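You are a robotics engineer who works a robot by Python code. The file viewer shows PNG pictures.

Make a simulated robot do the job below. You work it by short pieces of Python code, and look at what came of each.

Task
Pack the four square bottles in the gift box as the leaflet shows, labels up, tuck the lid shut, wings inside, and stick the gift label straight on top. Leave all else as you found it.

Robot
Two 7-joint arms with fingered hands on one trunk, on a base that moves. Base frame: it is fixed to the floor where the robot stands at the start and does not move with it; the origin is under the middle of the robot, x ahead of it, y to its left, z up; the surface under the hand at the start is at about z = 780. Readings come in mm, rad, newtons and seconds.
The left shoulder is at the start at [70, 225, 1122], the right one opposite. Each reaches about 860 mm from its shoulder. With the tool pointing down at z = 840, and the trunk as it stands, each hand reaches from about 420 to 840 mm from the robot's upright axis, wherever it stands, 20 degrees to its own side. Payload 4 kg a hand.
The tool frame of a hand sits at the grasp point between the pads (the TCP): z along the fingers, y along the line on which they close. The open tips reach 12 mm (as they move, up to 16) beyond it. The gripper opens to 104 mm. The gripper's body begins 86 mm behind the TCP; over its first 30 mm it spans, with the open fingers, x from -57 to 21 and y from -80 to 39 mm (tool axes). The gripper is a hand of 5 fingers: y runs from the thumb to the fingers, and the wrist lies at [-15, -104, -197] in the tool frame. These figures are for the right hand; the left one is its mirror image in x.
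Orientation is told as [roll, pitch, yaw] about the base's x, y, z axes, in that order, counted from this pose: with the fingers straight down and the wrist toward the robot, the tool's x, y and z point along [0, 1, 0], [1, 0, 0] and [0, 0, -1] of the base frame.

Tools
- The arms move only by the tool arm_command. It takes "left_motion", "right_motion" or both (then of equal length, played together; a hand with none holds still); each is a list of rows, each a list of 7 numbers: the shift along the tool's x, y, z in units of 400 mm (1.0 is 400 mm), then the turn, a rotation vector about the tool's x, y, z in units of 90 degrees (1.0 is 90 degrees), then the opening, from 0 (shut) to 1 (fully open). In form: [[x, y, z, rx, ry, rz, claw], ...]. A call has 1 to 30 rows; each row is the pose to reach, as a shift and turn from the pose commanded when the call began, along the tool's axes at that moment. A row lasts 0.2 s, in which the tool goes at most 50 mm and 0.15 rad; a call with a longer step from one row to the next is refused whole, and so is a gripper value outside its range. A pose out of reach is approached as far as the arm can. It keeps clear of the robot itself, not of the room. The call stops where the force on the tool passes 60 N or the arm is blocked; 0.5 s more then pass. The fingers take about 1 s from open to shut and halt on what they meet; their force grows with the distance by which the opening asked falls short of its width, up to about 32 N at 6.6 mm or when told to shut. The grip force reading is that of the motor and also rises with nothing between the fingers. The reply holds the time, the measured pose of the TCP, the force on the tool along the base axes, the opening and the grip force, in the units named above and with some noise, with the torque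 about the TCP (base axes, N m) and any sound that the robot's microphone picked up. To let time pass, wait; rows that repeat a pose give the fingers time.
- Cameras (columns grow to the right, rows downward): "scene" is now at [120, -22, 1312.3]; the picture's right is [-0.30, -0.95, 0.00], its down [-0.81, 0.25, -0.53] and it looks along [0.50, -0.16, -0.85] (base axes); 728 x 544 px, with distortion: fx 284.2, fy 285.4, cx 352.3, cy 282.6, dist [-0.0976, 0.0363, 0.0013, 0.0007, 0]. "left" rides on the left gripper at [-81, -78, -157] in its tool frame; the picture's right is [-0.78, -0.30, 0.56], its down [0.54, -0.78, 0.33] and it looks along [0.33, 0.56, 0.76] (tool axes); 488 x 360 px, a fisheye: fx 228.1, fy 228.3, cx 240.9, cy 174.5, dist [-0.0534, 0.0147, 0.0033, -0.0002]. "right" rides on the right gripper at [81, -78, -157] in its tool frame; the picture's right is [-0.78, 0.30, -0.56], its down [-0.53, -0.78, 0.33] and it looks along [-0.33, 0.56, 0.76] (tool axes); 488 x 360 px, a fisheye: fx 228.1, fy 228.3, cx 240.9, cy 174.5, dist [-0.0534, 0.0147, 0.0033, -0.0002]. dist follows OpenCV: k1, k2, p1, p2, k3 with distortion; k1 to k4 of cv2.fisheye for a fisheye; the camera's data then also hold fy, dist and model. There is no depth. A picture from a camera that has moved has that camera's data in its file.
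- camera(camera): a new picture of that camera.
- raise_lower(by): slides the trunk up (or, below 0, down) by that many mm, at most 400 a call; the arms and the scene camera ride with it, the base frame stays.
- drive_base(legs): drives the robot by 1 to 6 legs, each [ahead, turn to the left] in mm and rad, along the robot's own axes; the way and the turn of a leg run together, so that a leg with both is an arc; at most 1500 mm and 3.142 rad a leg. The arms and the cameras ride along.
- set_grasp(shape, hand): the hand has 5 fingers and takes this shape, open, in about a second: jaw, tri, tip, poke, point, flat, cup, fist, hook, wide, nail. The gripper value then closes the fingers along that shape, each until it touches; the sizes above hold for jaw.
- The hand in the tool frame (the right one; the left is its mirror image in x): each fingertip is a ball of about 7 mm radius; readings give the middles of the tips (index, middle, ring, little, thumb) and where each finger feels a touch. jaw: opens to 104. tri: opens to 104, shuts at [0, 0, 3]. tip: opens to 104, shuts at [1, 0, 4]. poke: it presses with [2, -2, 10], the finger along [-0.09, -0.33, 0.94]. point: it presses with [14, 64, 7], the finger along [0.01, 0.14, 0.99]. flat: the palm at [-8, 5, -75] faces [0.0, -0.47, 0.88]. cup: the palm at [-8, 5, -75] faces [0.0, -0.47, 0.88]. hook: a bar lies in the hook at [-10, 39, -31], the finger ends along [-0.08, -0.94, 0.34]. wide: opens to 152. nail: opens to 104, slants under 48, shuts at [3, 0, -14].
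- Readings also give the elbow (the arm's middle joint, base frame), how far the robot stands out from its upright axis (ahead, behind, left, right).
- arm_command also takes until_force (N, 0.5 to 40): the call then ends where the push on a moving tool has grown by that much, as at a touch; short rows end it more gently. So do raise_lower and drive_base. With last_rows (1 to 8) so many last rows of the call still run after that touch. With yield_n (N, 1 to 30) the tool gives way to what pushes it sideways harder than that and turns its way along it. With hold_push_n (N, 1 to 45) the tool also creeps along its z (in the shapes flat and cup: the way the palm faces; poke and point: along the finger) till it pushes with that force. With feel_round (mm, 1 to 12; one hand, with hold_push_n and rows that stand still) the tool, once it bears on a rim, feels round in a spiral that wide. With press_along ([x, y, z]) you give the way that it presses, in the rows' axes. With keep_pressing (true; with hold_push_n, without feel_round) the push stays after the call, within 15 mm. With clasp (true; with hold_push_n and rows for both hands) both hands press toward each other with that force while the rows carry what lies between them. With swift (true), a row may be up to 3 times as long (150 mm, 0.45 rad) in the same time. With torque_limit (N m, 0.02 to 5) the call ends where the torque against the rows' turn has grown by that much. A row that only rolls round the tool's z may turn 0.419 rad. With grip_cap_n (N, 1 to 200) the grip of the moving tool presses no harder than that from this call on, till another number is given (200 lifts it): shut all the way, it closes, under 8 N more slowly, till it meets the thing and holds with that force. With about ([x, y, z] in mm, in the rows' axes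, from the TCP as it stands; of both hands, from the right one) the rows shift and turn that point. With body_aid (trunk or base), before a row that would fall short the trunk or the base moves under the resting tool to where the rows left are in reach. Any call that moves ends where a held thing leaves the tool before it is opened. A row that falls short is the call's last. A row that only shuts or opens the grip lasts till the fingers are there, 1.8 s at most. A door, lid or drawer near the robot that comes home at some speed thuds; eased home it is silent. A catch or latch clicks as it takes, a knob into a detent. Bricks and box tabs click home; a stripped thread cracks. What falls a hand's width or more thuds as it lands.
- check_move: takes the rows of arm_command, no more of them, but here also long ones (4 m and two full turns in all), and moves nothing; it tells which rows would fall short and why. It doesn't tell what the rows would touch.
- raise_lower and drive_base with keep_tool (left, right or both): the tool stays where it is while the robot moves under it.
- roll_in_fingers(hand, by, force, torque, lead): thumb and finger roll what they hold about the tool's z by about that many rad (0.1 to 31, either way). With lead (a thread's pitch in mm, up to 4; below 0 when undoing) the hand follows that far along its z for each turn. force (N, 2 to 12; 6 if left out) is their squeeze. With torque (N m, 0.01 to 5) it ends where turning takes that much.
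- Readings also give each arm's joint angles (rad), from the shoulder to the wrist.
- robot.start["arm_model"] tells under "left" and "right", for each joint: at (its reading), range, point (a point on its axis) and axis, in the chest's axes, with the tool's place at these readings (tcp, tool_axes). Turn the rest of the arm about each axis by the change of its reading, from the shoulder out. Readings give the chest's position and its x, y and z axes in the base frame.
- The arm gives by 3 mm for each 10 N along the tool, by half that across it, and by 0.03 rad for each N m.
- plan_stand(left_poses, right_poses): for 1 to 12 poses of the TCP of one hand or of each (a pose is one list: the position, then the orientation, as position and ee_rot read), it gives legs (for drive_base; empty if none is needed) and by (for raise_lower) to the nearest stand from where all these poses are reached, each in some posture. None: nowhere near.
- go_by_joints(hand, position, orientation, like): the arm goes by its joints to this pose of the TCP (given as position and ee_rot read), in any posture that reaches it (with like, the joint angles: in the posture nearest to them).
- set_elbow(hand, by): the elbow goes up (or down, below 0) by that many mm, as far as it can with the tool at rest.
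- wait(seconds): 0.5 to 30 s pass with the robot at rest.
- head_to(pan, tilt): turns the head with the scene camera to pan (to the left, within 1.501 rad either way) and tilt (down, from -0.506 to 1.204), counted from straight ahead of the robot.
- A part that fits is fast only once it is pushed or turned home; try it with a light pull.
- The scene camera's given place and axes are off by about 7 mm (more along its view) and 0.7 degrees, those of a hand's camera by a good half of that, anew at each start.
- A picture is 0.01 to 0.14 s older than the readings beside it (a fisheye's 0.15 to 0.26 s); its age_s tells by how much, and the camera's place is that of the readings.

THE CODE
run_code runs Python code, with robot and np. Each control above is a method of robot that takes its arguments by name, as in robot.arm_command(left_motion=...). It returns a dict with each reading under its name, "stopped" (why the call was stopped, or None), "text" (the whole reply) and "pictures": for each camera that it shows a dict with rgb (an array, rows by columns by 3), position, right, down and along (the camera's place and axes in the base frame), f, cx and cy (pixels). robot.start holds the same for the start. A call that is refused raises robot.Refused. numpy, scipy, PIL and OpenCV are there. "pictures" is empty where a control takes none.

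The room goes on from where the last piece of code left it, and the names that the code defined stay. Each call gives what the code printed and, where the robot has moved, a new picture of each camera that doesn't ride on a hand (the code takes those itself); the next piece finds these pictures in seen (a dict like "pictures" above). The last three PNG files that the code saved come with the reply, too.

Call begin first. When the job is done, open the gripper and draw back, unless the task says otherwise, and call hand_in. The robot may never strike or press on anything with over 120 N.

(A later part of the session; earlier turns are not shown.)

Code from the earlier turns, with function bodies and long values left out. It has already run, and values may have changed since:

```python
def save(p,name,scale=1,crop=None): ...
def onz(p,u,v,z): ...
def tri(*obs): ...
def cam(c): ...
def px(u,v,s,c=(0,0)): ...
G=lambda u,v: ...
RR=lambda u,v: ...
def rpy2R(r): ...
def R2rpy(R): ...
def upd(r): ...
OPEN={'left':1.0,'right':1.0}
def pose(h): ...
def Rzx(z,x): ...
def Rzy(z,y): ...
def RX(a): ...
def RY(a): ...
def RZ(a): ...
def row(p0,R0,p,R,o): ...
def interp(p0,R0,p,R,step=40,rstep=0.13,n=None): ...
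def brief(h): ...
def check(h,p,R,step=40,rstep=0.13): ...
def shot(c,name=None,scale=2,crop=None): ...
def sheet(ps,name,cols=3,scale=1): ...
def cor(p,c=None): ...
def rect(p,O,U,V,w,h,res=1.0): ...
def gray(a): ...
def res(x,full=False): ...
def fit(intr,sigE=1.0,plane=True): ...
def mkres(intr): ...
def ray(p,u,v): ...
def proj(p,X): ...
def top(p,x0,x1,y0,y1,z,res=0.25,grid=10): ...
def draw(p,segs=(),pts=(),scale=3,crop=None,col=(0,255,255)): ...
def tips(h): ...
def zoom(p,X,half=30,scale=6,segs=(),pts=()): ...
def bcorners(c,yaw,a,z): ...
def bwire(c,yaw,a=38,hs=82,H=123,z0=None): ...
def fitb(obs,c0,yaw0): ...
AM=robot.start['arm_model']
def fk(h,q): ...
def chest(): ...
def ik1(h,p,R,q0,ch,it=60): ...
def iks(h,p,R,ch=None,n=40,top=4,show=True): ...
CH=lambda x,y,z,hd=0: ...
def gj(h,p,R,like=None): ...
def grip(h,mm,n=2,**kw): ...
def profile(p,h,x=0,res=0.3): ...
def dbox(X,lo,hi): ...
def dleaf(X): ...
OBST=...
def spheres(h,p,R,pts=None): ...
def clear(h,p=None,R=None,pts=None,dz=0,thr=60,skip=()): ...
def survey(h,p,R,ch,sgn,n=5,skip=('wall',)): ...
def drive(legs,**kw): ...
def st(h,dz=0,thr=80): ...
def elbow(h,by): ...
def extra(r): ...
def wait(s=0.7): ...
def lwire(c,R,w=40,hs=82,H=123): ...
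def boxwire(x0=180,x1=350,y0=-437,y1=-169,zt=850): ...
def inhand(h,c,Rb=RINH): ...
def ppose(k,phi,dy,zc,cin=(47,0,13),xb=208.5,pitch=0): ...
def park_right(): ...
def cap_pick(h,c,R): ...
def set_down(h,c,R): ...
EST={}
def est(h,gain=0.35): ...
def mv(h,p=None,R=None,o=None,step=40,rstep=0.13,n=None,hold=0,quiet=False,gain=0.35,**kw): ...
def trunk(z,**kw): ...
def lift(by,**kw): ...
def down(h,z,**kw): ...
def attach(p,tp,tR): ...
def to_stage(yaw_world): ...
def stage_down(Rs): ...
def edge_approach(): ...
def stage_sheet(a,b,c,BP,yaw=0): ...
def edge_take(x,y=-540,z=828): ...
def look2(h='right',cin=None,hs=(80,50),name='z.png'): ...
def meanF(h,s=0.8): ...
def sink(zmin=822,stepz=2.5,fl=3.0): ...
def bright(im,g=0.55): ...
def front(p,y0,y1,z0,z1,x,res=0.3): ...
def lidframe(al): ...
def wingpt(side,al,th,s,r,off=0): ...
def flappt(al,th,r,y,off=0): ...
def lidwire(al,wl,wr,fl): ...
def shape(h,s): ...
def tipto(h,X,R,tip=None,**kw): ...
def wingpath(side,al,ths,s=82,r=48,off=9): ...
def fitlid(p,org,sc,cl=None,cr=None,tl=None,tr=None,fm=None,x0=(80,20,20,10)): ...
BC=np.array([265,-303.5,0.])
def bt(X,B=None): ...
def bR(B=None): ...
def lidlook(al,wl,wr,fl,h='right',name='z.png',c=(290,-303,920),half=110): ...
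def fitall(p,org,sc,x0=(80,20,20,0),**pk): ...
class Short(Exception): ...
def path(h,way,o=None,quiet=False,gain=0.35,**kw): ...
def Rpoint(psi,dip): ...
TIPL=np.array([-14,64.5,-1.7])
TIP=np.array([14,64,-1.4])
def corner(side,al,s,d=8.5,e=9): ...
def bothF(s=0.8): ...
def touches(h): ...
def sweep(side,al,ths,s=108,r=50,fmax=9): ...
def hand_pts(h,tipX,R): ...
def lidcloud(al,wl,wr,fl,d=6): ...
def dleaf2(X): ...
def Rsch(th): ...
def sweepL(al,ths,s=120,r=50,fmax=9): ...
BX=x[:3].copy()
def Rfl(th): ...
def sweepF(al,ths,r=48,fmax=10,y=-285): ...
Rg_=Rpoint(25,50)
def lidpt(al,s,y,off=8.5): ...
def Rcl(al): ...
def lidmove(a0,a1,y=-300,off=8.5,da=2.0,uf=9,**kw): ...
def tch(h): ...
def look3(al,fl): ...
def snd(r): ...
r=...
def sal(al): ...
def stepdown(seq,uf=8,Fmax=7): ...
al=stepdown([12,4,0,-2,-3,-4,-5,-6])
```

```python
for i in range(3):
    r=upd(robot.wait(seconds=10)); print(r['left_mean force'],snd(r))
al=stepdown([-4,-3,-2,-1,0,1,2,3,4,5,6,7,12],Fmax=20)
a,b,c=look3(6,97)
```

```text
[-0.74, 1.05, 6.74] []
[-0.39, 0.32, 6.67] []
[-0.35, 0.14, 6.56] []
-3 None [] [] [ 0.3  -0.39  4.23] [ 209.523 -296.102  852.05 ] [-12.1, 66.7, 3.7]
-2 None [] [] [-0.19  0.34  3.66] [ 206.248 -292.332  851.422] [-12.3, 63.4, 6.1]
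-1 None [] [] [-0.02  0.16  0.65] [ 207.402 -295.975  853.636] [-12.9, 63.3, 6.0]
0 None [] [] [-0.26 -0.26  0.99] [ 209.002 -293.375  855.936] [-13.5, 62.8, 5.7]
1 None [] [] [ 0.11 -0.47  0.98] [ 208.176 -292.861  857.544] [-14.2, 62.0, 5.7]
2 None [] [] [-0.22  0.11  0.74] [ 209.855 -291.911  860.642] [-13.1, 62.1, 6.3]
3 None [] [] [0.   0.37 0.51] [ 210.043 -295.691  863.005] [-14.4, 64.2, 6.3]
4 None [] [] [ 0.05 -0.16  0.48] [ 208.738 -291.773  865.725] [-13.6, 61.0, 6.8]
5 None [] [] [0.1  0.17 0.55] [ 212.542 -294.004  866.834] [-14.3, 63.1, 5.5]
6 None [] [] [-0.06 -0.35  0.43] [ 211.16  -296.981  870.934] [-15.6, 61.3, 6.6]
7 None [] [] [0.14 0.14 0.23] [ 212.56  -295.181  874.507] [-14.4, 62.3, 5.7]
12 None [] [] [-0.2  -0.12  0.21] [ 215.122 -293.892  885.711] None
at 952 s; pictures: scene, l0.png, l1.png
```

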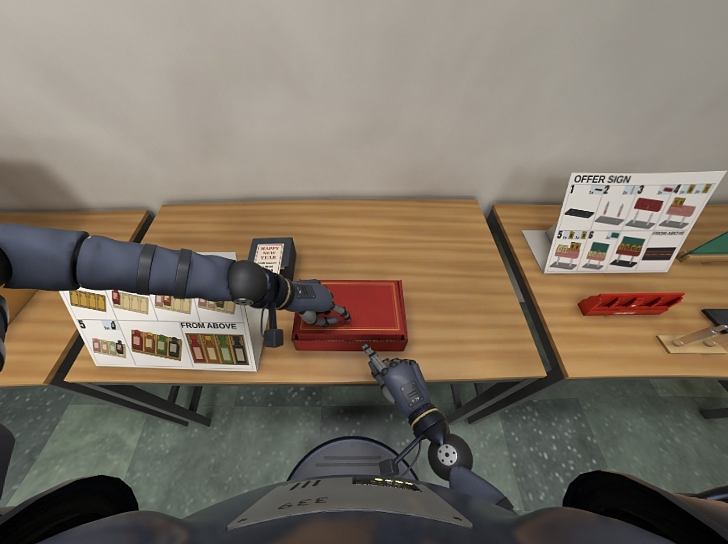

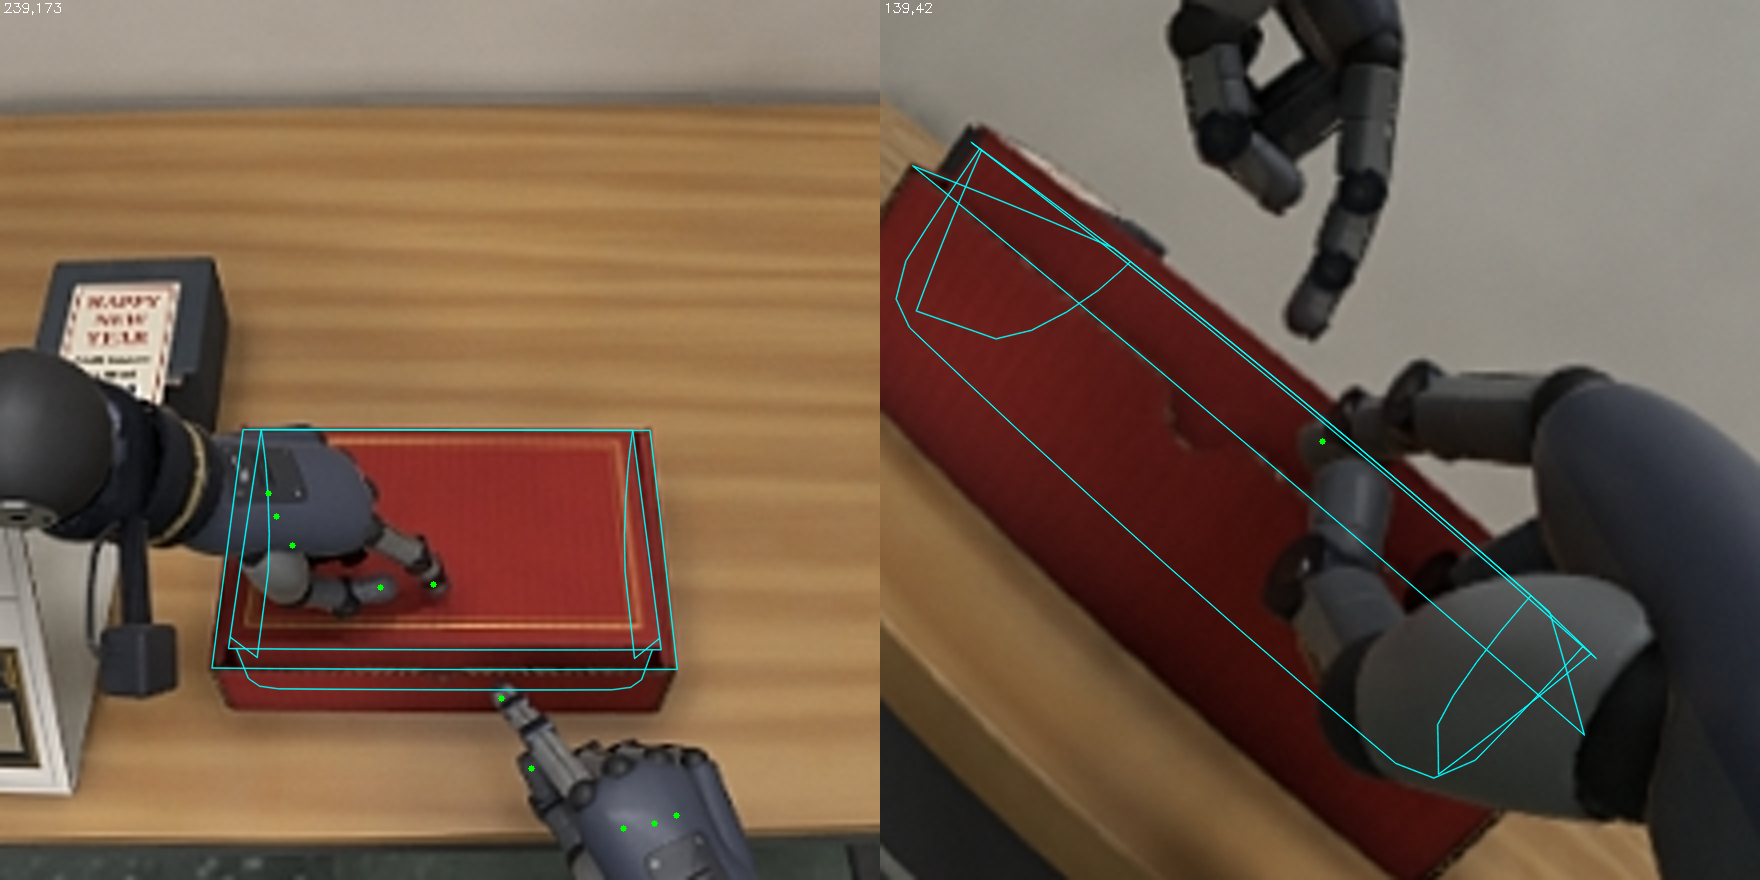

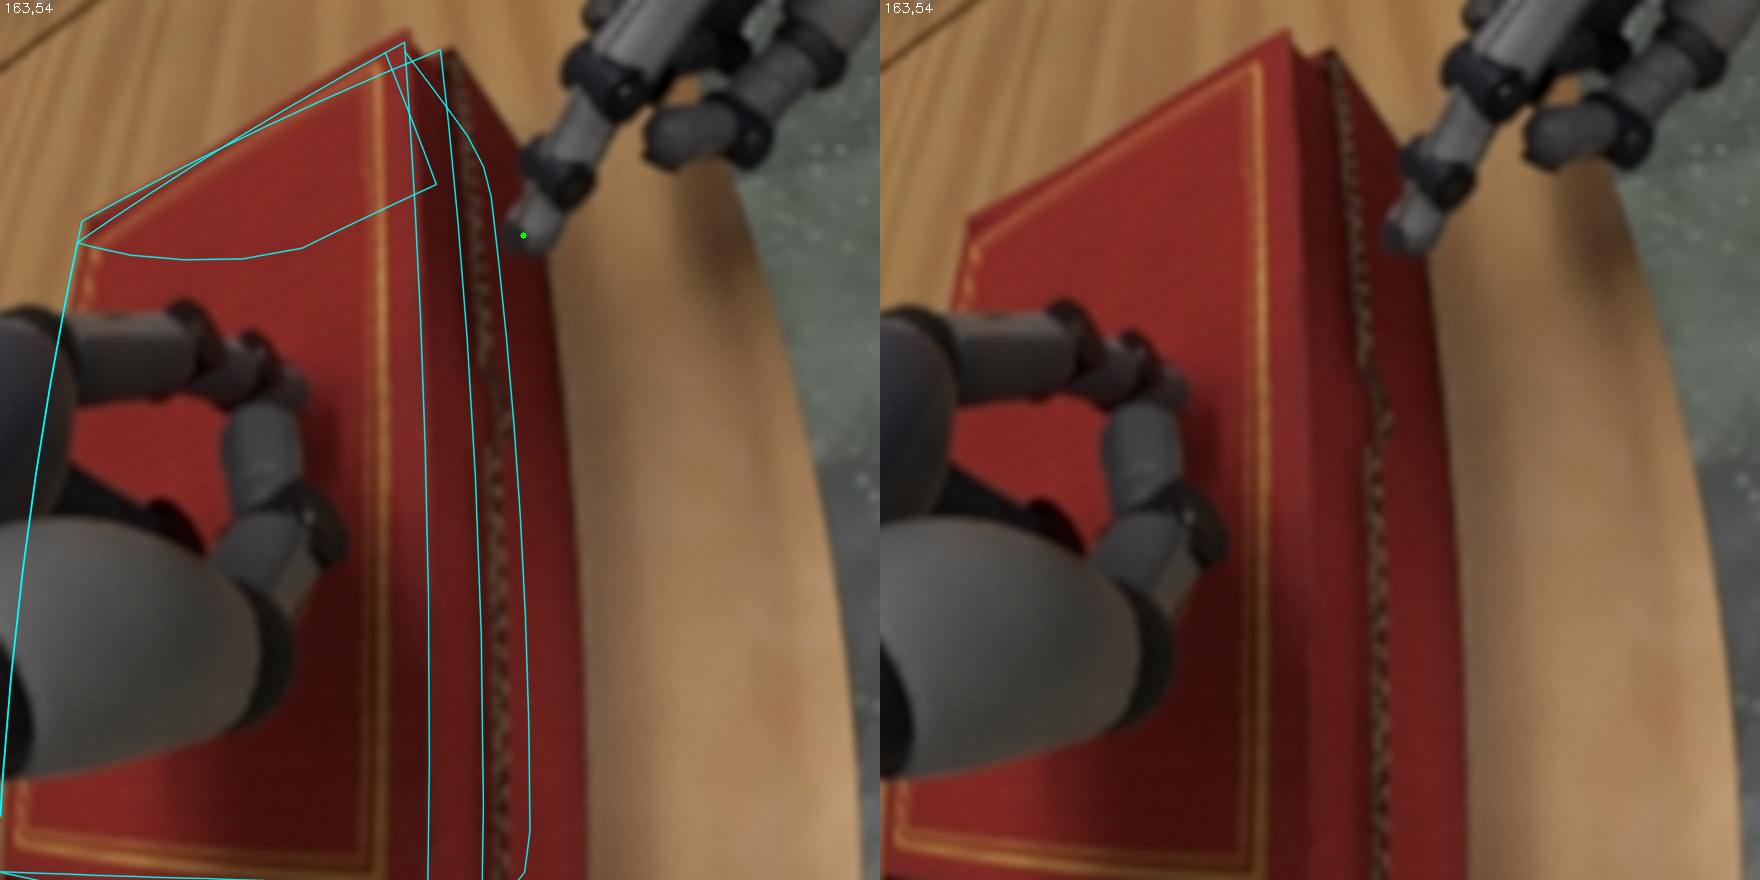

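```python
def clp(side,al,off=8.5,s=148,r=8): return bt(wingpt(side,al,92,s,r,off))
def chk(h,way):
    p0,R0=pose(h); return robot.check_move(**{h+'_motion':[row(p0,R0,a,b,OPEN[h]) for a,b in way]})['text'].split('\n')[0][:330]
def tw(h,X,R): return (np.array(X)-R@(TIP if h=='right' else TIPL),R)
for hd,dp in [(-30,90),(-40,90),(-50,90),(-40,80),(-45,100)]:
    R=Rpoint(hd,dp)
    way=[tw('left',clp(1,7.5,20)+[0,0,45],R)]+[tw('left',clp(1,al),R) for al in [7.5,20,35,50,65,80,95,105]]
    cl=[]
    for al in [7.5,20,35,50,65,80,95,105]:
        P,rr=hand_pts('left',clp(1,al,16),R); cl.append((dleaf2(P)-rr).min())
    print(hd,dp,np.round(cl),chk('left',way))
for hd,dp in [(25,50),(40,55),(45,65),(60,60),(60,70)]:
    R=Rpoint(hd,dp)
    way=[tw('right',[150,-450,880],R)]+[tw('right',clp(-1,al),R) for al in [7.5,20,35,50,65,80,95,105]]
    print(hd,dp,chk('right',way))
print(clp(1,7.5),clp(-1,7.5),clp(1,105))
```

```text
-30 90 [ 8. 17. 22. 18.  7. 15. 29. 30.] every row is in reach
-40 90 [ 2.  9. 13.  9.  3. 24. 20. 27.] every row is in reach
-50 90 [-2.  4.  7.  5.  5. 19. 17. 30.] every row is in reach
-40 80 [-3.  6. 12.  7. -2. 14.  4.  9.] every row is in reach
-45 100 [ 6. 10. 13. 11. 12. 32. 33. 45.] every row is in reach
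25 50 every row is in reach
40 55 every row is in reach
45 65 every row is in reach
60 60 every row is in reach
60 70 every row is in reach
[ 201.595 -169.232  861.097] [ 197.595 -430.132  861.097] [ 379.686 -171.962  995.103]
at 952 s; pictures: scene
```

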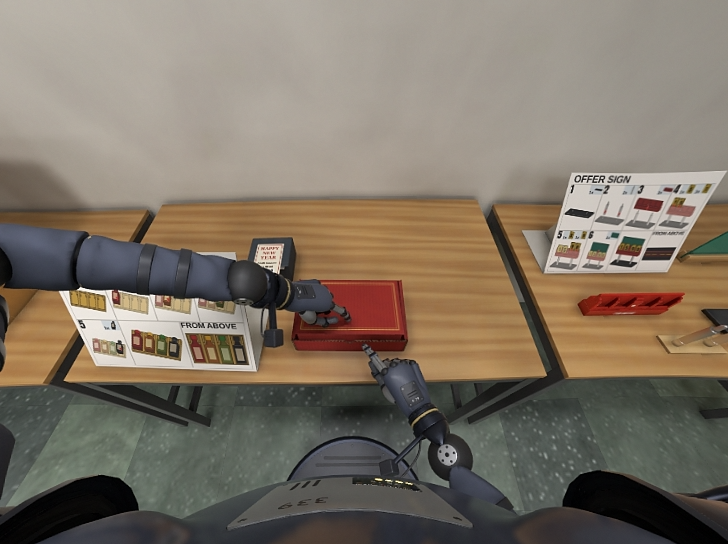

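```python
from scipy.spatial import cKDTree
def hclr(h,X,R,al,fl=98,skip0=1):
    P,rr=hand_pts(h,X,R); C=lidcloud(al,95,95,fl)
    d=cKDTree(bt(C)).query(P)[0]-rr
    return d[skip0:].min(), int(d[skip0:].argmin())+skip0
def dboxw(P):
    Q=(P-BC-[BX[0],BX[1],0])@RZ(BX[2])+BC
    return dbox(Q,[181,-437.5,780],[349,-169.5,850])
XB=bt([349+8.5,-303,836])
for tilt,hd in [(14,-68),(20,-68),(25,-68),(14,-80),(20,-80),(14,-90),(30,-60)]:
    R=bR()@RY(tilt)@Rpoint(hd,90)
    P,rr=hand_pts('left',XB,R)
    print(tilt,hd,[tuple(np.round(hclr('left',XB,R,al),0)) for al in (7,30,55,70)],'box',np.round(dboxw(P)-rr)[:8],'leaf',round((dleaf2(P)-rr).min()),'disp',round((OBST['disp'](P)-rr).min()),
      chk('left',[tw('left',[300,-300,900],Rcl(0)),tw('left',XB+[10,0,50],R),tw('left',XB,R)]))
```

```text
14 -68 [(np.float64(5.0), np.float64(4.0)), (np.float64(-2.0), np.float64(4.0)), (np.float64(-8.0), np.float64(4.0)), (np.float64(-16.0), np.float64(17.0))] box [ 6. 23. 44.  8.  6. 23. 38. 60.] leaf 47 disp 80 every row is in reach
20 -68 [(np.float64(7.0), np.float64(4.0)), (np.float64(2.0), np.float64(4.0)), (np.float64(-6.0), np.float64(4.0)), (np.float64(-11.0), np.float64(17.0))] box [ 8. 25. 46.  9.  8. 25. 39. 61.] leaf 65 disp 80 every row is in reach
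25 -68 [(np.float64(9.0), np.float64(4.0)), (np.float64(5.0), np.float64(4.0)), (np.float64(-3.0), np.float64(4.0)), (np.float64(-7.0), np.float64(4.0))] box [ 9. 26. 47. 10.  9. 26. 40. 62.] leaf 75 disp 80 every row is in reach
14 -80 [(np.float64(4.0), np.float64(4.0)), (np.float64(1.0), np.float64(4.0)), (np.float64(-3.0), np.float64(4.0)), (np.float64(-15.0), np.float64(17.0))] box [ 7. 24. 45.  7.  4. 20. 36. 59.] leaf 54 disp 74 every row is in reach
20 -80 [(np.float64(5.0), np.float64(4.0)), (np.float64(4.0), np.float64(4.0)), (np.float64(-0.0), np.float64(4.0)), (np.float64(-3.0), np.float64(4.0))] box [ 8. 26. 47.  8.  5. 21. 37. 61.] leaf 67 disp 73 every row is in reach
14 -90 [(np.float64(4.0), np.float64(4.0)), (np.float64(4.0), np.float64(4.0)), (np.float64(3.0), np.float64(4.0)), (np.float64(1.0), np.float64(4.0))] box [ 8. 25. 47.  8.  3. 22. 39. 63.] leaf 63 disp 72 every row is in reach
30 -60 [(np.float64(12.0), np.float64(3.0)), (np.float64(7.0), np.float64(4.0)), (np.float64(-2.0), np.float64(4.0)), (np.float64(-7.0), np.float64(4.0))] box [10. 27. 48. 12. 14. 32. 45. 66.] leaf 80 disp 86 every row is in reach
at 952 s; pictures: scene
```

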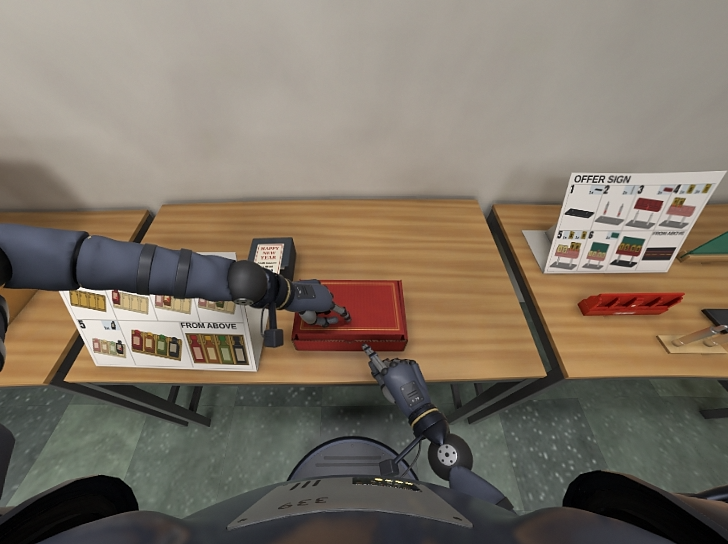

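```python
def hclr(h,X,R,al,fl=98,skip0=1):
    P,rr=hand_pts(h,X,R); C=lidcloud(al,95,95,fl,d=4)
    d=cKDTree(C).query(P)[0]-rr
    return int(round(d[skip0:].min())), int(d[skip0:].argmin())+skip0
XB=bt([349+8.5,-303,839])
for tilt,hd in [(30,-80),(30,-90),(30,-100),(40,-80),(40,-90),(20,-100),(20,-110),(30,-110),(45,-75)]:
    R=bR()@RY(tilt)@Rpoint(hd,90)
    P,rr=hand_pts('left',XB,R)
    print(tilt,hd,[hclr('left',XB,R,al) for al in (7,30,55,70,90)],'box',np.round(dboxw(P)-rr)[:8],'leaf',round((dleaf2(P)-rr).min()),'disp',round((OBST['disp'](P)-rr).min()),
      chk('left',[tw('left',[300,-300,900],Rcl(0)),tw('left',XB+[10,0,50],R),tw('left',XB,R)]))
```

```text
30 -80 [(9, 4), (9, 4), (6, 4), (2, 4), (-18, 17)] box [13. 30. 52. 13.  9. 26. 42. 66.] leaf 85 disp 73 left hand would fall short: row 2, 3 (row 2: the arm is stretched; short by 6.0 mm and 0.035 rad; the last pose is in reach with the trunk moved by -100.0 mm; with body_aid the robot looks for a place from which the rows are in reach)
30 -90 [(10, 4), (10, 4), (9, 4), (8, 4), (4, 4)] box [13. 32. 53. 14. 10. 28. 45. 69.] leaf 91 disp 65 left hand would fall short: row 2, 3 (row 2: the arm is stretched; short by 18.0 mm and 0.122 rad; the last pose is in reach with the trunk moved by -200.0 mm; with body_aid the robot looks for a place from which the rows are in reach)
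30 -100 [(14, 4), (14, 4), (14, 4), (14, 4), (12, 4)] box [14. 33. 55. 17. 14. 34. 51. 76.] leaf 106 disp 58 left hand would fall short: row 2, 3 (row 2: the arm is stretched; short by 30.0 mm and 0.209 rad; no clear posture reaches the last pose from here; it does with the base 100.0 mm ahead and 0.0 to the left and the trunk moved by -150.0; with body_aid the robot looks for a place from which the rows are in reach)
40 -80 [(12, 4), (12, 4), (10, 4), (7, 4), (1, 4)] box [15. 33. 54. 15. 12. 28. 44. 68.] leaf 106 disp 60 left hand would fall short: row 2, 3 (row 2: the arm is stretched; short by 17.0 mm and 0.14 rad; the last pose is in reach with the trunk moved by -200.0 mm; with body_aid the robot looks for a place from which the rows are in reach)
40 -90 [(12, 4), (12, 4), (12, 4), (11, 4), (8, 4)] box [15. 34. 56. 17. 12. 30. 47. 72.] leaf 114 disp 48 left hand would fall short: row 2, 3 (row 2: the arm is stretched; short by 26.0 mm and 0.244 rad; no clear posture reaches the last pose from here; it does with the base 100.0 mm ahead and 0.0 to the left and the trunk moved by -150.0; with body_aid the robot looks for a place from which the rows are in reach)
20 -100 [(11, 4), (11, 4), (11, 4), (11, 4), (8, 4)] box [11. 30. 53. 14. 11. 31. 49. 74.] leaf 83 disp 72 left hand would fall short: row 2, 3 (row 2: the arm is stretched; short by 19.0 mm and 0.122 rad; the last pose is in reach with the trunk moved by -200.0 mm; with body_aid the robot looks for a place from which the rows are in reach)
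20 -110 [(18, 3), (18, 3), (18, 3), (17, 3), (15, 3)] box [12. 32. 55. 18. 18. 40. 58. 83.] leaf 103 disp 74 left hand would fall short: row 2, 3 (row 2: the arm is stretched; short by 32.0 mm and 0.227 rad; no clear posture reaches the last pose from here; it does with the base 100.0 mm ahead and 0.0 to the left and the trunk moved by -150.0; with body_aid the robot looks for a place from which the rows are in reach)
30 -110 [(20, 3), (20, 3), (20, 3), (20, 3), (18, 3)] box [15. 34. 57. 20. 20. 43. 60. 85.] leaf 127 disp 56 left hand would fall short: row 2, 3 (row 2: the arm is stretched; short by 40.0 mm and 0.314 rad; no clear posture reaches the last pose from here; it does with the base 100.0 mm ahead and 0.0 to the left and the trunk moved by -300.0; with body_aid the robot looks for a place from which the rows are in reach)
45 -75 [(14, 4), (14, 4), (11, 4), (7, 4), (1, 4)] box [16. 34. 55. 17. 14. 30. 46. 69.] leaf 117 disp 59 left hand would fall short: row 2, 3 (row 2: the arm is stretched; short by 17.0 mm and 0.175 rad; the last pose is in reach with the trunk moved by -250.0 mm; with body_aid the robot looks for a place from which the rows are in reach)
at 952 s; pictures: scene
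```

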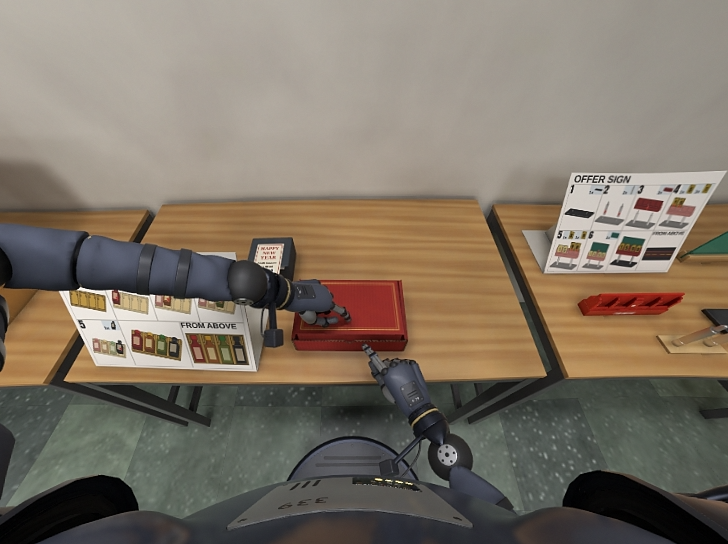

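```python
XB=bt([349+8.5,-295,839])
for tilt,hd,dp in [(14,-90,90),(14,-95,90),(20,-88,90),(14,-95,80),(20,-90,80),(8,-100,90),(8,-100,80),(25,-80,80),(25,-85,70)]:
    R=bR()@RY(tilt)@Rpoint(hd,dp)
    P,rr=hand_pts('left',XB,R)
    print(tilt,hd,dp,[hclr('left',XB,R,al) for al in (7,30,55,70,90)],'box',np.round(dboxw(P)-rr)[:8],'leaf',round((dleaf2(P)-rr).min()),'disp',round((OBST['disp'](P)-rr).min()),
      chk('left',[tw('left',[300,-300,900],Rcl(0)),tw('left',XB+[10,0,50],R),tw('left',XB+[10,0,0],R)])[:150])
```

```text
14 -90 90 [(6, 4), (6, 4), (4, 4), (1, 4), (-3, 4)] box [ 9. 28. 50. 10.  6. 24. 41. 66.] leaf 56 disp 66 left hand would fall short: row 3 (row 3: the arm is stretched; short by 14.0 mm and 0.0 rad; the last pose is in reach with the trunk moved by -50.0 
14 -95 90 [(7, 4), (7, 4), (7, 4), (5, 4), (1, 4)] box [10. 28. 51. 11.  7. 27. 44. 69.] leaf 59 disp 66 left hand would fall short: row 2, 3 (row 2: the arm is stretched; short by 5.0 mm and 0.017 rad; the last pose is in reach with the trunk moved by -1
20 -88 90 [(7, 4), (7, 4), (5, 4), (2, 4), (-3, 17)] box [11. 29. 51. 11.  7. 25. 42. 66.] leaf 64 disp 65 left hand would fall short: row 2, 3 (row 2: the arm is stretched; short by 4.0 mm and 0.017 rad; the last pose is in reach with the trunk moved by -1
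14 -95 80 [(0, 4), (0, 4), (0, 4), (0, 4), (-1, 4)] box [ 9. 25. 45.  6. -0. 15. 30. 52.] leaf 51 disp 49 left hand would fall short: row 2, 3 (row 2: the arm is stretched; short by 6.0 mm and 0.035 rad; the last pose is in reach with the trunk moved by -1
20 -90 80 [(-2, 4), (-2, 4), (-2, 4), (-2, 4), (-4, 4)] box [10. 26. 45.  6. -2. 12. 27. 49.] leaf 52 disp 47 left hand would fall short: row 2, 3 (row 2: the arm is stretched; short by 6.0 mm and 0.035 rad; the last pose is in reach with the trunk moved by -1
8 -100 90 [(8, 4), (8, 4), (8, 4), (7, 4), (3, 4)] box [ 9. 28. 50. 11.  8. 29. 46. 71.] leaf 55 disp 68 left hand would fall short: row 3 (row 3: the arm is stretched; short by 37.0 mm and 0.0 rad; the last pose is in reach with the trunk moved by -50.0 
8 -100 80 [(3, 4), (3, 4), (3, 4), (3, 4), (2, 4)] box [ 8. 25. 45.  7.  3. 19. 33. 56.] leaf 53 disp 52 left hand would fall short: row 2, 3 (row 2: the arm is stretched; short by 5.0 mm and 0.017 rad; the last pose is in reach with the trunk moved by -1
25 -80 80 [(0, 4), (-2, 4), (-5, 4), (-7, 4), (-8, 4)] box [10. 26. 44.  6. -0. 11. 24. 45.] leaf 48 disp 50 left hand would fall short: row 3 (row 3: the arm is stretched; short by 16.0 mm and 0.0 rad; the last pose is in reach with the trunk moved by -50.0 
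25 -85 70 [(-8, 4), (-8, 4), (-8, 4), (-8, 4), (-8, 4)] box [  8.  22.  36.  -0. -10.  -4.   8.  27.] leaf 43 disp 23 left hand would fall short: row 3 (row 3: the arm is stretched; short by 51.0 mm and 0.0 rad; the last pose is in reach with the trunk moved by -200.0
at 952 s; pictures: scene
```

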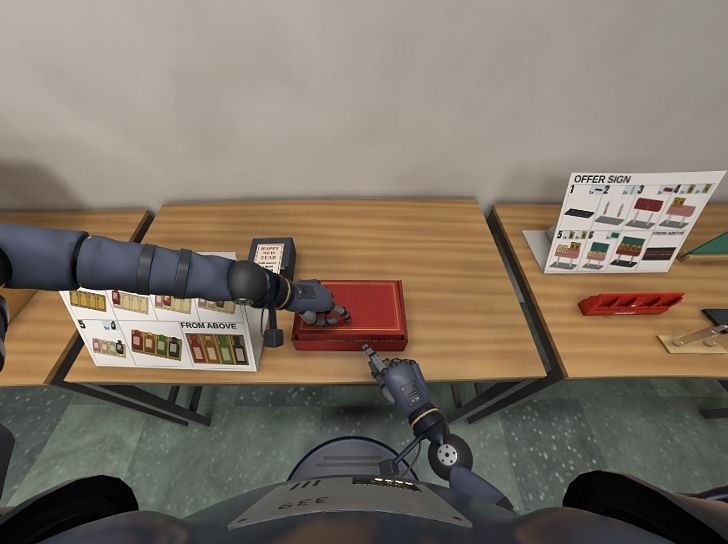

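```python
OBST['lid']=lambda X: dbox(X,[349,-430,850],[352,-178,852])
XB=bt([349+8.5,-300,839]); RBr=bR()@RY(22)@Rpoint(-95,90)
P,rr=hand_pts('left',XB,RBr); print([hclr('left',XB,RBr,al) for al in (7,30,55,70,90)],np.round(dboxw(P)-rr)[:8])
for ch in [CH(-220,-298,1272,-15),CH(-190,-330,1272,-15),CH(-190,-330,1272,-22)]:
    print('--- ',ch[0])
    print('brace'); survey('left',*tw('left',XB,RBr),ch,-1,n=3,skip=('wall','box','lid'))
    print('press'); survey('left',*tw('left',lidpt(0,138,-300),Rcl(0)),ch,-1,n=2,skip=('wall','box','lid'))
    print('right'); 
    o=iks('right',*tw('right',[170,-300,862],Rg_),ch,top=3)
print(AM['left']['range'],AM['right']['range'])
```

```text
[(9, 4), (9, 4), (9, 4), (8, 4), (4, 17)] [12. 30. 52. 13.  9. 28. 46. 71.]
---  [-220. -298. 1272.]
brace
   0.51 [ 1.1   0.44 -1.47  0.54  2.2  -1.38 -1.42] [ 202.  -51. 1133.] {'leaf': ('fore', 2), 'disp': ('thumb2', 47), 'table': ('thumb', 35)}
   0.51 [ 0.97  0.4  -0.96  0.54  1.74 -1.5  -1.36] [ 188.  -58. 1106.] {'leaf': ('fore', -16), 'disp': ('thumb2', 47), 'table': ('thumb', 35)}
   0.5 [ 1.    0.41 -1.09  0.54  1.86 -1.47 -1.37] [ 192.  -55. 1113.] {'leaf': ('fore', -12), 'disp': ('thumb2', 47), 'table': ('thumb', 35)}
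press
   0.39 [ 0.8   1.13 -1.46  2.12  0.82 -0.62  0.22] [  92.  151. 1162.] {}
   0.39 [ 0.46  1.08 -1.06  2.12  0.88 -0.74  0.04] [  60.  153. 1123.] {}
right
14 solutions
   0.65 [ 0.51  0.54 -1.78  1.86 -1.1  -0.9   1.78] elbow [-115. -717. 1014.]
   0.65 [ 0.53  0.54 -1.8   1.86  2.05  0.91 -1.35] elbow [-111. -717. 1016.]
   0.65 [ 0.55  0.53 -1.82  1.86 -1.09 -0.93  1.8 ] elbow [-106. -717. 1018.]
---  [-190. -330. 1272.]
brace
   0.68 [ 1.05  0.64 -1.45  0.85  2.18 -1.3  -1.34] [ 215.  -19. 1135.] {'leaf': ('fore', 5), 'disp': ('thumb2', 47), 'table': ('thumb', 35)}
   0.68 [ 1.05  0.64 -1.46  0.85  2.18 -1.3  -1.34] [ 215.  -19. 1136.] {'leaf': ('fore', 5), 'disp': ('thumb2', 47), 'table': ('thumb', 35)}
   0.59 [ 0.9   0.6  -1.08  0.85  1.88 -1.42 -1.28] [ 200.  -24. 1104.] {'leaf': ('fore', -18), 'disp': ('thumb2', 47), 'table': ('thumb', 35)}
press
   0.31 [-0.23  0.04  0.21  2.21  0.66 -1.64 -0.95] [-115.  -99.  947.] {}
   0.31 [ 0.35  1.21 -1.04  2.21  0.83 -0.65  0.07] [  67.  147. 1150.] {}
right
15 solutions
   0.64 [-0.23  0.36 -1.    1.87 -1.27 -0.35  1.32] elbow [-266. -648.  964.]
   0.64 [ 0.47  0.47 -1.84  1.87 -1.11 -1.    1.73] elbow [ -86. -727. 1000.]
   0.64 [ 0.46  0.47 -1.82  1.87  2.03  0.99 -1.42] elbow [ -90. -727.  999.]
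---  [-190. -330. 1272.]
brace
   0.72 [ 0.89  0.83 -1.24  1.01  2.09 -1.29 -1.28] [ 219.   -3. 1128.] {'leaf': ('fore', 1), 'disp': ('thumb2', 47), 'table': ('thumb', 35)}
   0.64 [ 0.78  0.8  -1.    1.01  1.93 -1.37 -1.24] [ 208.   -7. 1107.] {'leaf': ('fore', -15), 'disp': ('thumb2', 47), 'table': ('thumb', 35)}
   0.62 [ 1.    0.85 -1.46  1.01  2.24 -1.22 -1.33] [ 229.   -4. 1147.] {'leaf': ('fore', 15), 'disp': ('thumb2', 47), 'table': ('thumb', 35)}
press
   0.25 [ 0.49  1.4  -1.31  2.27  0.59 -0.48  0.4 ] [ 117.  136. 1207.] {}
   0.25 [ 0.21  1.37 -1.01  2.27  0.66 -0.51  0.3 ] [ 104.  139. 1195.] {}
right
17 solutions
   0.69 [-0.16  0.33 -1.07  1.83 -1.12 -0.29  1.18] elbow [-281. -633.  957.]
   0.68 [ 0.51  0.4  -1.86  1.83 -1.08 -0.91  1.71] elbow [-114. -723.  998.]
   0.68 [ 0.48  0.41 -1.83  1.83  2.05  0.88 -1.45] elbow [-122. -722.  995.]
[[-1.15192, 2.96706], [-0.40143, 2.56563], [-2.56563, 2.56563], [0.03491, 2.51327], [-2.86234, 2.86234], [-2.00713, 2.00713], [-3.00197, 3.00197]] [[-1.15192, 2.96706], [-0.40143, 2.56563], [-2.56563, 2.56563], [0.03491, 2.51327], [-2.86234, 2.86234], [-2.00713, 2.00713], [-3.00197, 3.00197]]
at 952 s; pictures: none, as the robot has not moved
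```

```python
RL_=Rpoint(-25,50)
tipto('left',[215,-295,960],Rcl(0),TIPL,quiet=True)
tipto('right',[150,-400,900],Rg_,TIP,quiet=True)
def Rcr(al): return bR()@RY(14*np.clip((al-40)/55,0,1))@Rpoint(68,90)
print(chk('right',[tw('right',[200,-440,960],Rpoint(45,70)),tw('right',[260,-420,960],Rcr(0))]))
print(chk('left',[tw('left',[190,-270,960],Rpoint(-45,70)),tw('left',[160,-260,940],RL_)]))
st('left'); st('right')
```

```text
every row is in reach
every row is in reach
  q [1.71, 0.747, -2.15, 2.082, 1.237, -0.466, 0.276] elbow [103.9, 138.2, 1298.7] chest z 1272.1 {}
  q [-0.712, 0.48, -0.279, 2.147, -1.717, -0.047, 1.892] elbow [-333.7, -669.2, 1038.6] chest z 1272.1 {'table': ('thumb', 43), 'box': ('fing', 38)}
at 955 s; pictures: scene
```

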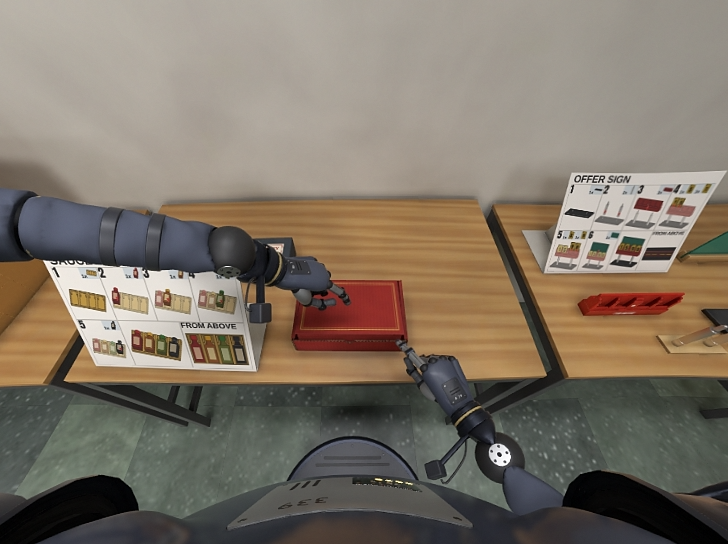

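```python
mv('left',*tw('left',[190,-270,960],Rpoint(-45,70)),quiet=True); st('left')
mv('left',*tw('left',[160,-260,940],RL_),quiet=True); st('left')
mv('right',*tw('right',[200,-440,960],Rpoint(45,70)),quiet=True); st('right')
mv('right',*tw('right',[280,-420,960],Rcr(0)),quiet=True); st('right')
XB=bt([349+8.5,-305,839]); RBr=bR()@RY(22)@Rpoint(97,90)
P,rr=hand_pts('right',XB,RBr); print([hclr('right',XB,RBr,al) for al in (7,30,55,70,90)],np.round(dboxw(P)-rr)[:8])
for ch in [CH(-220,-298,1272,15),CH(-220,-298,1220,15),CH(-200,-298,1240,18)]:
    print('--- ',ch[0])
    print('brace'); survey('right',*tw('right',XB,RBr),ch,-1,n=2,skip=('wall','box','lid'))
    print('press'); survey('right',*tw('right',lidpt(0,138,-300),Rcr(0)),ch,-1,n=2,skip=('wall','box','lid'))
    print('left'); 
    o=iks('left',*tw('left',[170,-300,862],RL_),ch,top=2)
```

```text
q [0.927, 1.068, -1.689, 2.388, -0.058, -0.688, 1.166] elbow [-10.0, 205.5, 1166.3] chest z 1272.2 {'box': ('thumb', 74)}
  q [0.337, 0.906, -1.609, 2.265, -1.11, -1.07, 1.689] elbow [-78.1, 171.2, 1066.1] chest z 1271.5 {'box': ('fing', 65)}
  q [-0.333, 0.492, 0.124, 2.288, -2.082, 1.059, 2.552] elbow [-228.7, -682.4, 994.3] chest z 1273.2 {}
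  q [0.433, 0.571, -0.305, 1.861, -2.004, 1.539, 2.525] elbow [-19.1, -698.5, 1026.0] chest z 1273.3 {}
[(10, 4), (10, 4), (10, 4), (10, 4), (5, 17)] [12. 31. 53. 14. 10. 30. 47. 72.]
---  [-220. -298. 1272.]
brace
   0.5 [ 1.08  0.45 -1.42  0.53  2.17 -1.4  -1.43] [ 200. -547. 1130.] {'table': ('thumb', 34)}
   0.5 [ 0.99  0.42 -1.08  0.53  1.86 -1.48 -1.4 ] [ 191. -543. 1112.] {'table': ('thumb', 34)}
press
   0.38 [ 0.72  1.11 -1.38  2.13  0.77 -0.66  0.27] [  88. -746. 1152.] {}
   0.38 [ 0.46  1.07 -1.07  2.13  0.82 -0.75  0.12] [  62. -746. 1120.] {}
left
14 solutions
   0.66 [ 0.51  0.53 -1.78  1.86 -1.1  -0.9   1.78] elbow [-114.  118. 1012.]
   0.66 [-0.31  0.27 -0.75  1.86 -0.76 -0.14  0.76] elbow [-312.  -10.  962.]
---  [-220. -298. 1220.]
brace
   0.6 [ 1.12  0.57 -1.36  0.78  2.12 -1.41 -1.27] [ 200. -584. 1097.] {'table': ('thumb', 34)}
   0.59 [ 1.1   0.56 -1.31  0.78  2.08 -1.42 -1.26] [ 198. -584. 1093.] {'table': ('thumb', 34)}
press
   0.27 [ 0.24  0.99 -0.65  2.24  0.92 -1.02 -0.01] [  34. -741. 1037.] {}
   0.27 [ 0.42  1.08 -0.89  2.24  0.92 -0.91  0.1 ] [  57. -751. 1072.] {}
left
14 solutions
   0.48 [ 0.57  0.56 -1.78  2.04 -0.95 -0.96  1.63] elbow [-103.  131.  975.]
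   0.48 [ 0.56  0.57 -1.76  2.04 -0.96 -0.95  1.62] elbow [-108.  131.  973.]
---  [-200. -298. 1240.]
brace
   0.69 [ 1.04  0.7  -1.35  0.96  2.12 -1.31 -1.23] [ 216. -608. 1110.] {'table': ('thumb', 34)}
   0.69 [ 1.03  0.7  -1.34  0.95  2.11 -1.32 -1.23] [ 216. -608. 1108.] {'table': ('thumb', 34)}
press
   0.22 [ 0.96  1.24 -1.64  2.29  0.66 -0.64  0.5 ] [ 128. -749. 1167.] {}
   0.22 [ 0.37  1.18 -0.98  2.29  0.77 -0.79  0.24] [  87. -756. 1113.] {}
left
15 solutions
   0.53 [-0.08  0.47 -1.1   1.98 -0.99 -0.42  1.18] elbow [-260.   60.  938.]
   0.53 [ 0.54  0.54 -1.81  1.98 -1.03 -0.93  1.66] elbow [-111.  127.  985.]
at 961 s; pictures: scene
```

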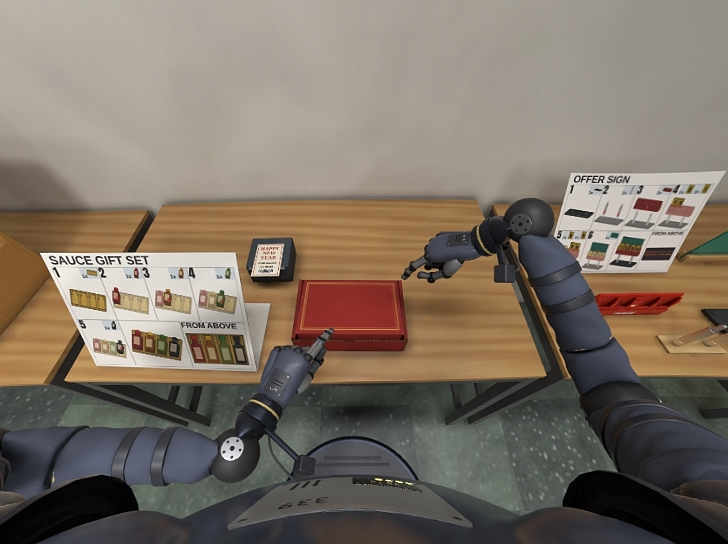

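```python
drive([[10,0.265]],keep_tool='both'); EST.clear()
trunk(1250,keep_tool='both'); EST.clear()
upd(robot.head_to(pan=-0.26,tilt=0.95))
st('left'); st('right')
a,b=lidlook(7.5,95,95,98,'left','l0.png',c=(265,-303,860),half=88)
c=shot('right','l1.png')
print(chk('right',[tw('right',XB+[15,-20,80],RBr),tw('right',XB+[15,0,0],RBr),tw('right',XB,RBr)]))
```

```text
base [-211.4, -301.7, 0.257] [-210.0, -297.1, 1272.1] None
chest [-210.8, -296.8, 1252.7] None
  q [0.473, 0.747, -1.632, 2.251, -0.913, -0.887, 1.491] elbow [-141.3, 168.0, 1023.2] chest z 1252.7 {'box': ('fing', 65)}
  q [-0.003, 0.81, 0.159, 2.103, -1.862, 1.482, 2.608] elbow [-5.1, -724.3, 1029.2] chest z 1252.7 {}
every row is in reach
at 966 s; pictures: scene, l0.png, l1.png
```

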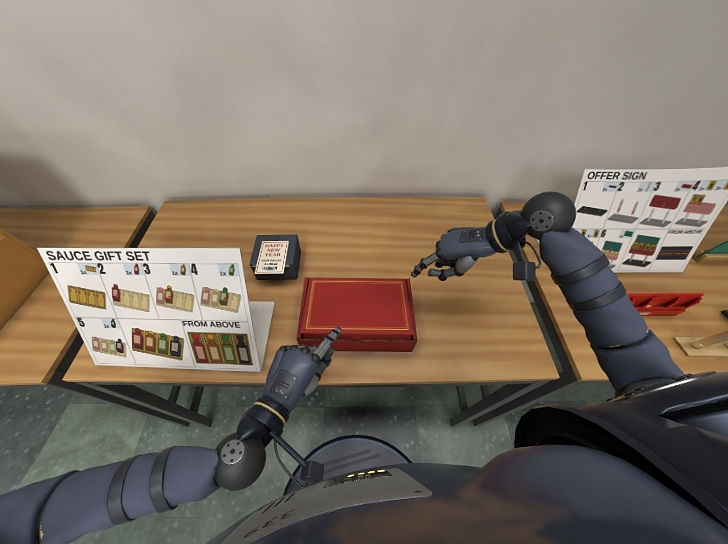

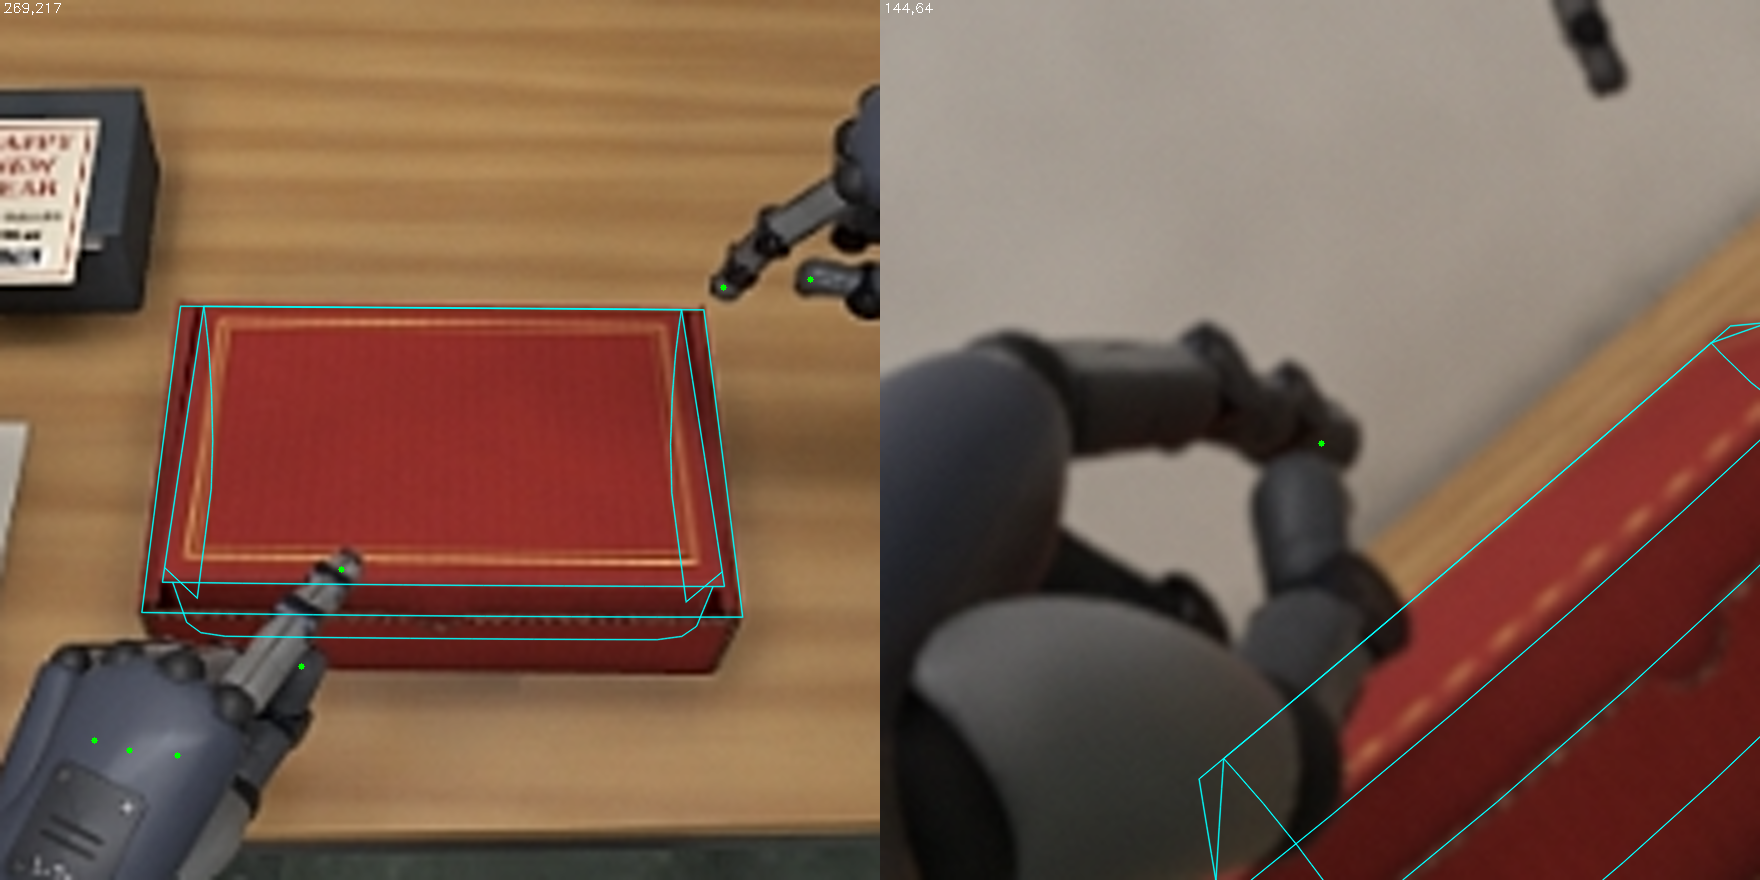

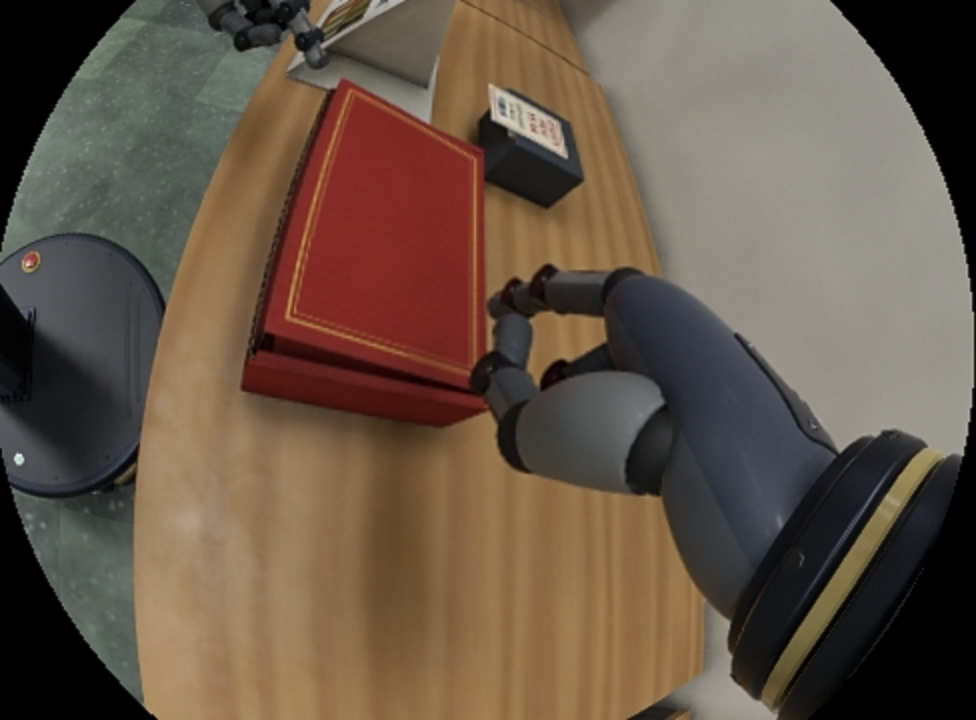

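```python
def creep(h,X0,d,R,n,stepmm=1.5,Fstop=1.5):
    X0=np.array(X0,float); d=np.array(d,float); d/=np.linalg.norm(d)
    for i in range(n+1):
        X=X0+d*stepmm*i
        r=mv(h,*tw(h,X,R),quiet=True,until_force=4)
        F=bothF(0.5)[0 if h=='left' else 1]
        t=tch(h)
        if any(x is not None for x in t) or np.linalg.norm(F)>Fstop or r['stopped']:
            print(h,'contact',X.round(1),tips(h)[0].round(1),t,F); return X
    print(h,'no contact',X); return X
mv('right',*tw('right',XB+[15,-20,80],RBr),quiet=True)
mv('right',*tw('right',XB+[12,0,0],RBr),quiet=True,until_force=4,step=10); st('right')
XBc=creep('right',XB+[6,0,0],[-1,0,0],RBr,8)
mv('left',*tw('left',[150,-297,880],RL_),quiet=True)
mv('left',*tw('left',[163,-297,863],RL_),quiet=True,until_force=4,step=10); st('left')
XFc=creep('left',[168,-297,863],[1,0,0],RL_,8)
a,b=lidlook(7.5,95,95,98,'left','l0.png',c=(265,-303,860),half=88)
c=shot('right','l1.png')
```

```text
q [0.888, 0.351, -0.51, 0.616, -1.791, 1.66, 1.817] elbow [187.6, -530.1, 1064.5] chest z 1250.4 {'lid': ('fing', 23), 'table': ('thumb', 35), 'box': ('fing', 21)}
right contact [ 355.9 -303.3  839. ] [ 355.5 -303.3  838.5] [[18.3, 68.3, 4.4], None, None, None, None] [-0.09 -0.15  0.06]
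  q [0.382, 0.583, -1.642, 1.967, -1.096, -0.848, 1.637] elbow [-141.9, 124.4, 983.1] chest z 1247.8 {'table': ('thumb', 5), 'box': ('fing', 16)}
left contact [ 174. -297.  863.] [ 173.5 -296.9  859.9] [[-9.7, 69.2, 4.6], None, None, None, None] [-0.52 -0.06  0.08]
at 986 s; pictures: scene, l0.png, l1.png
```

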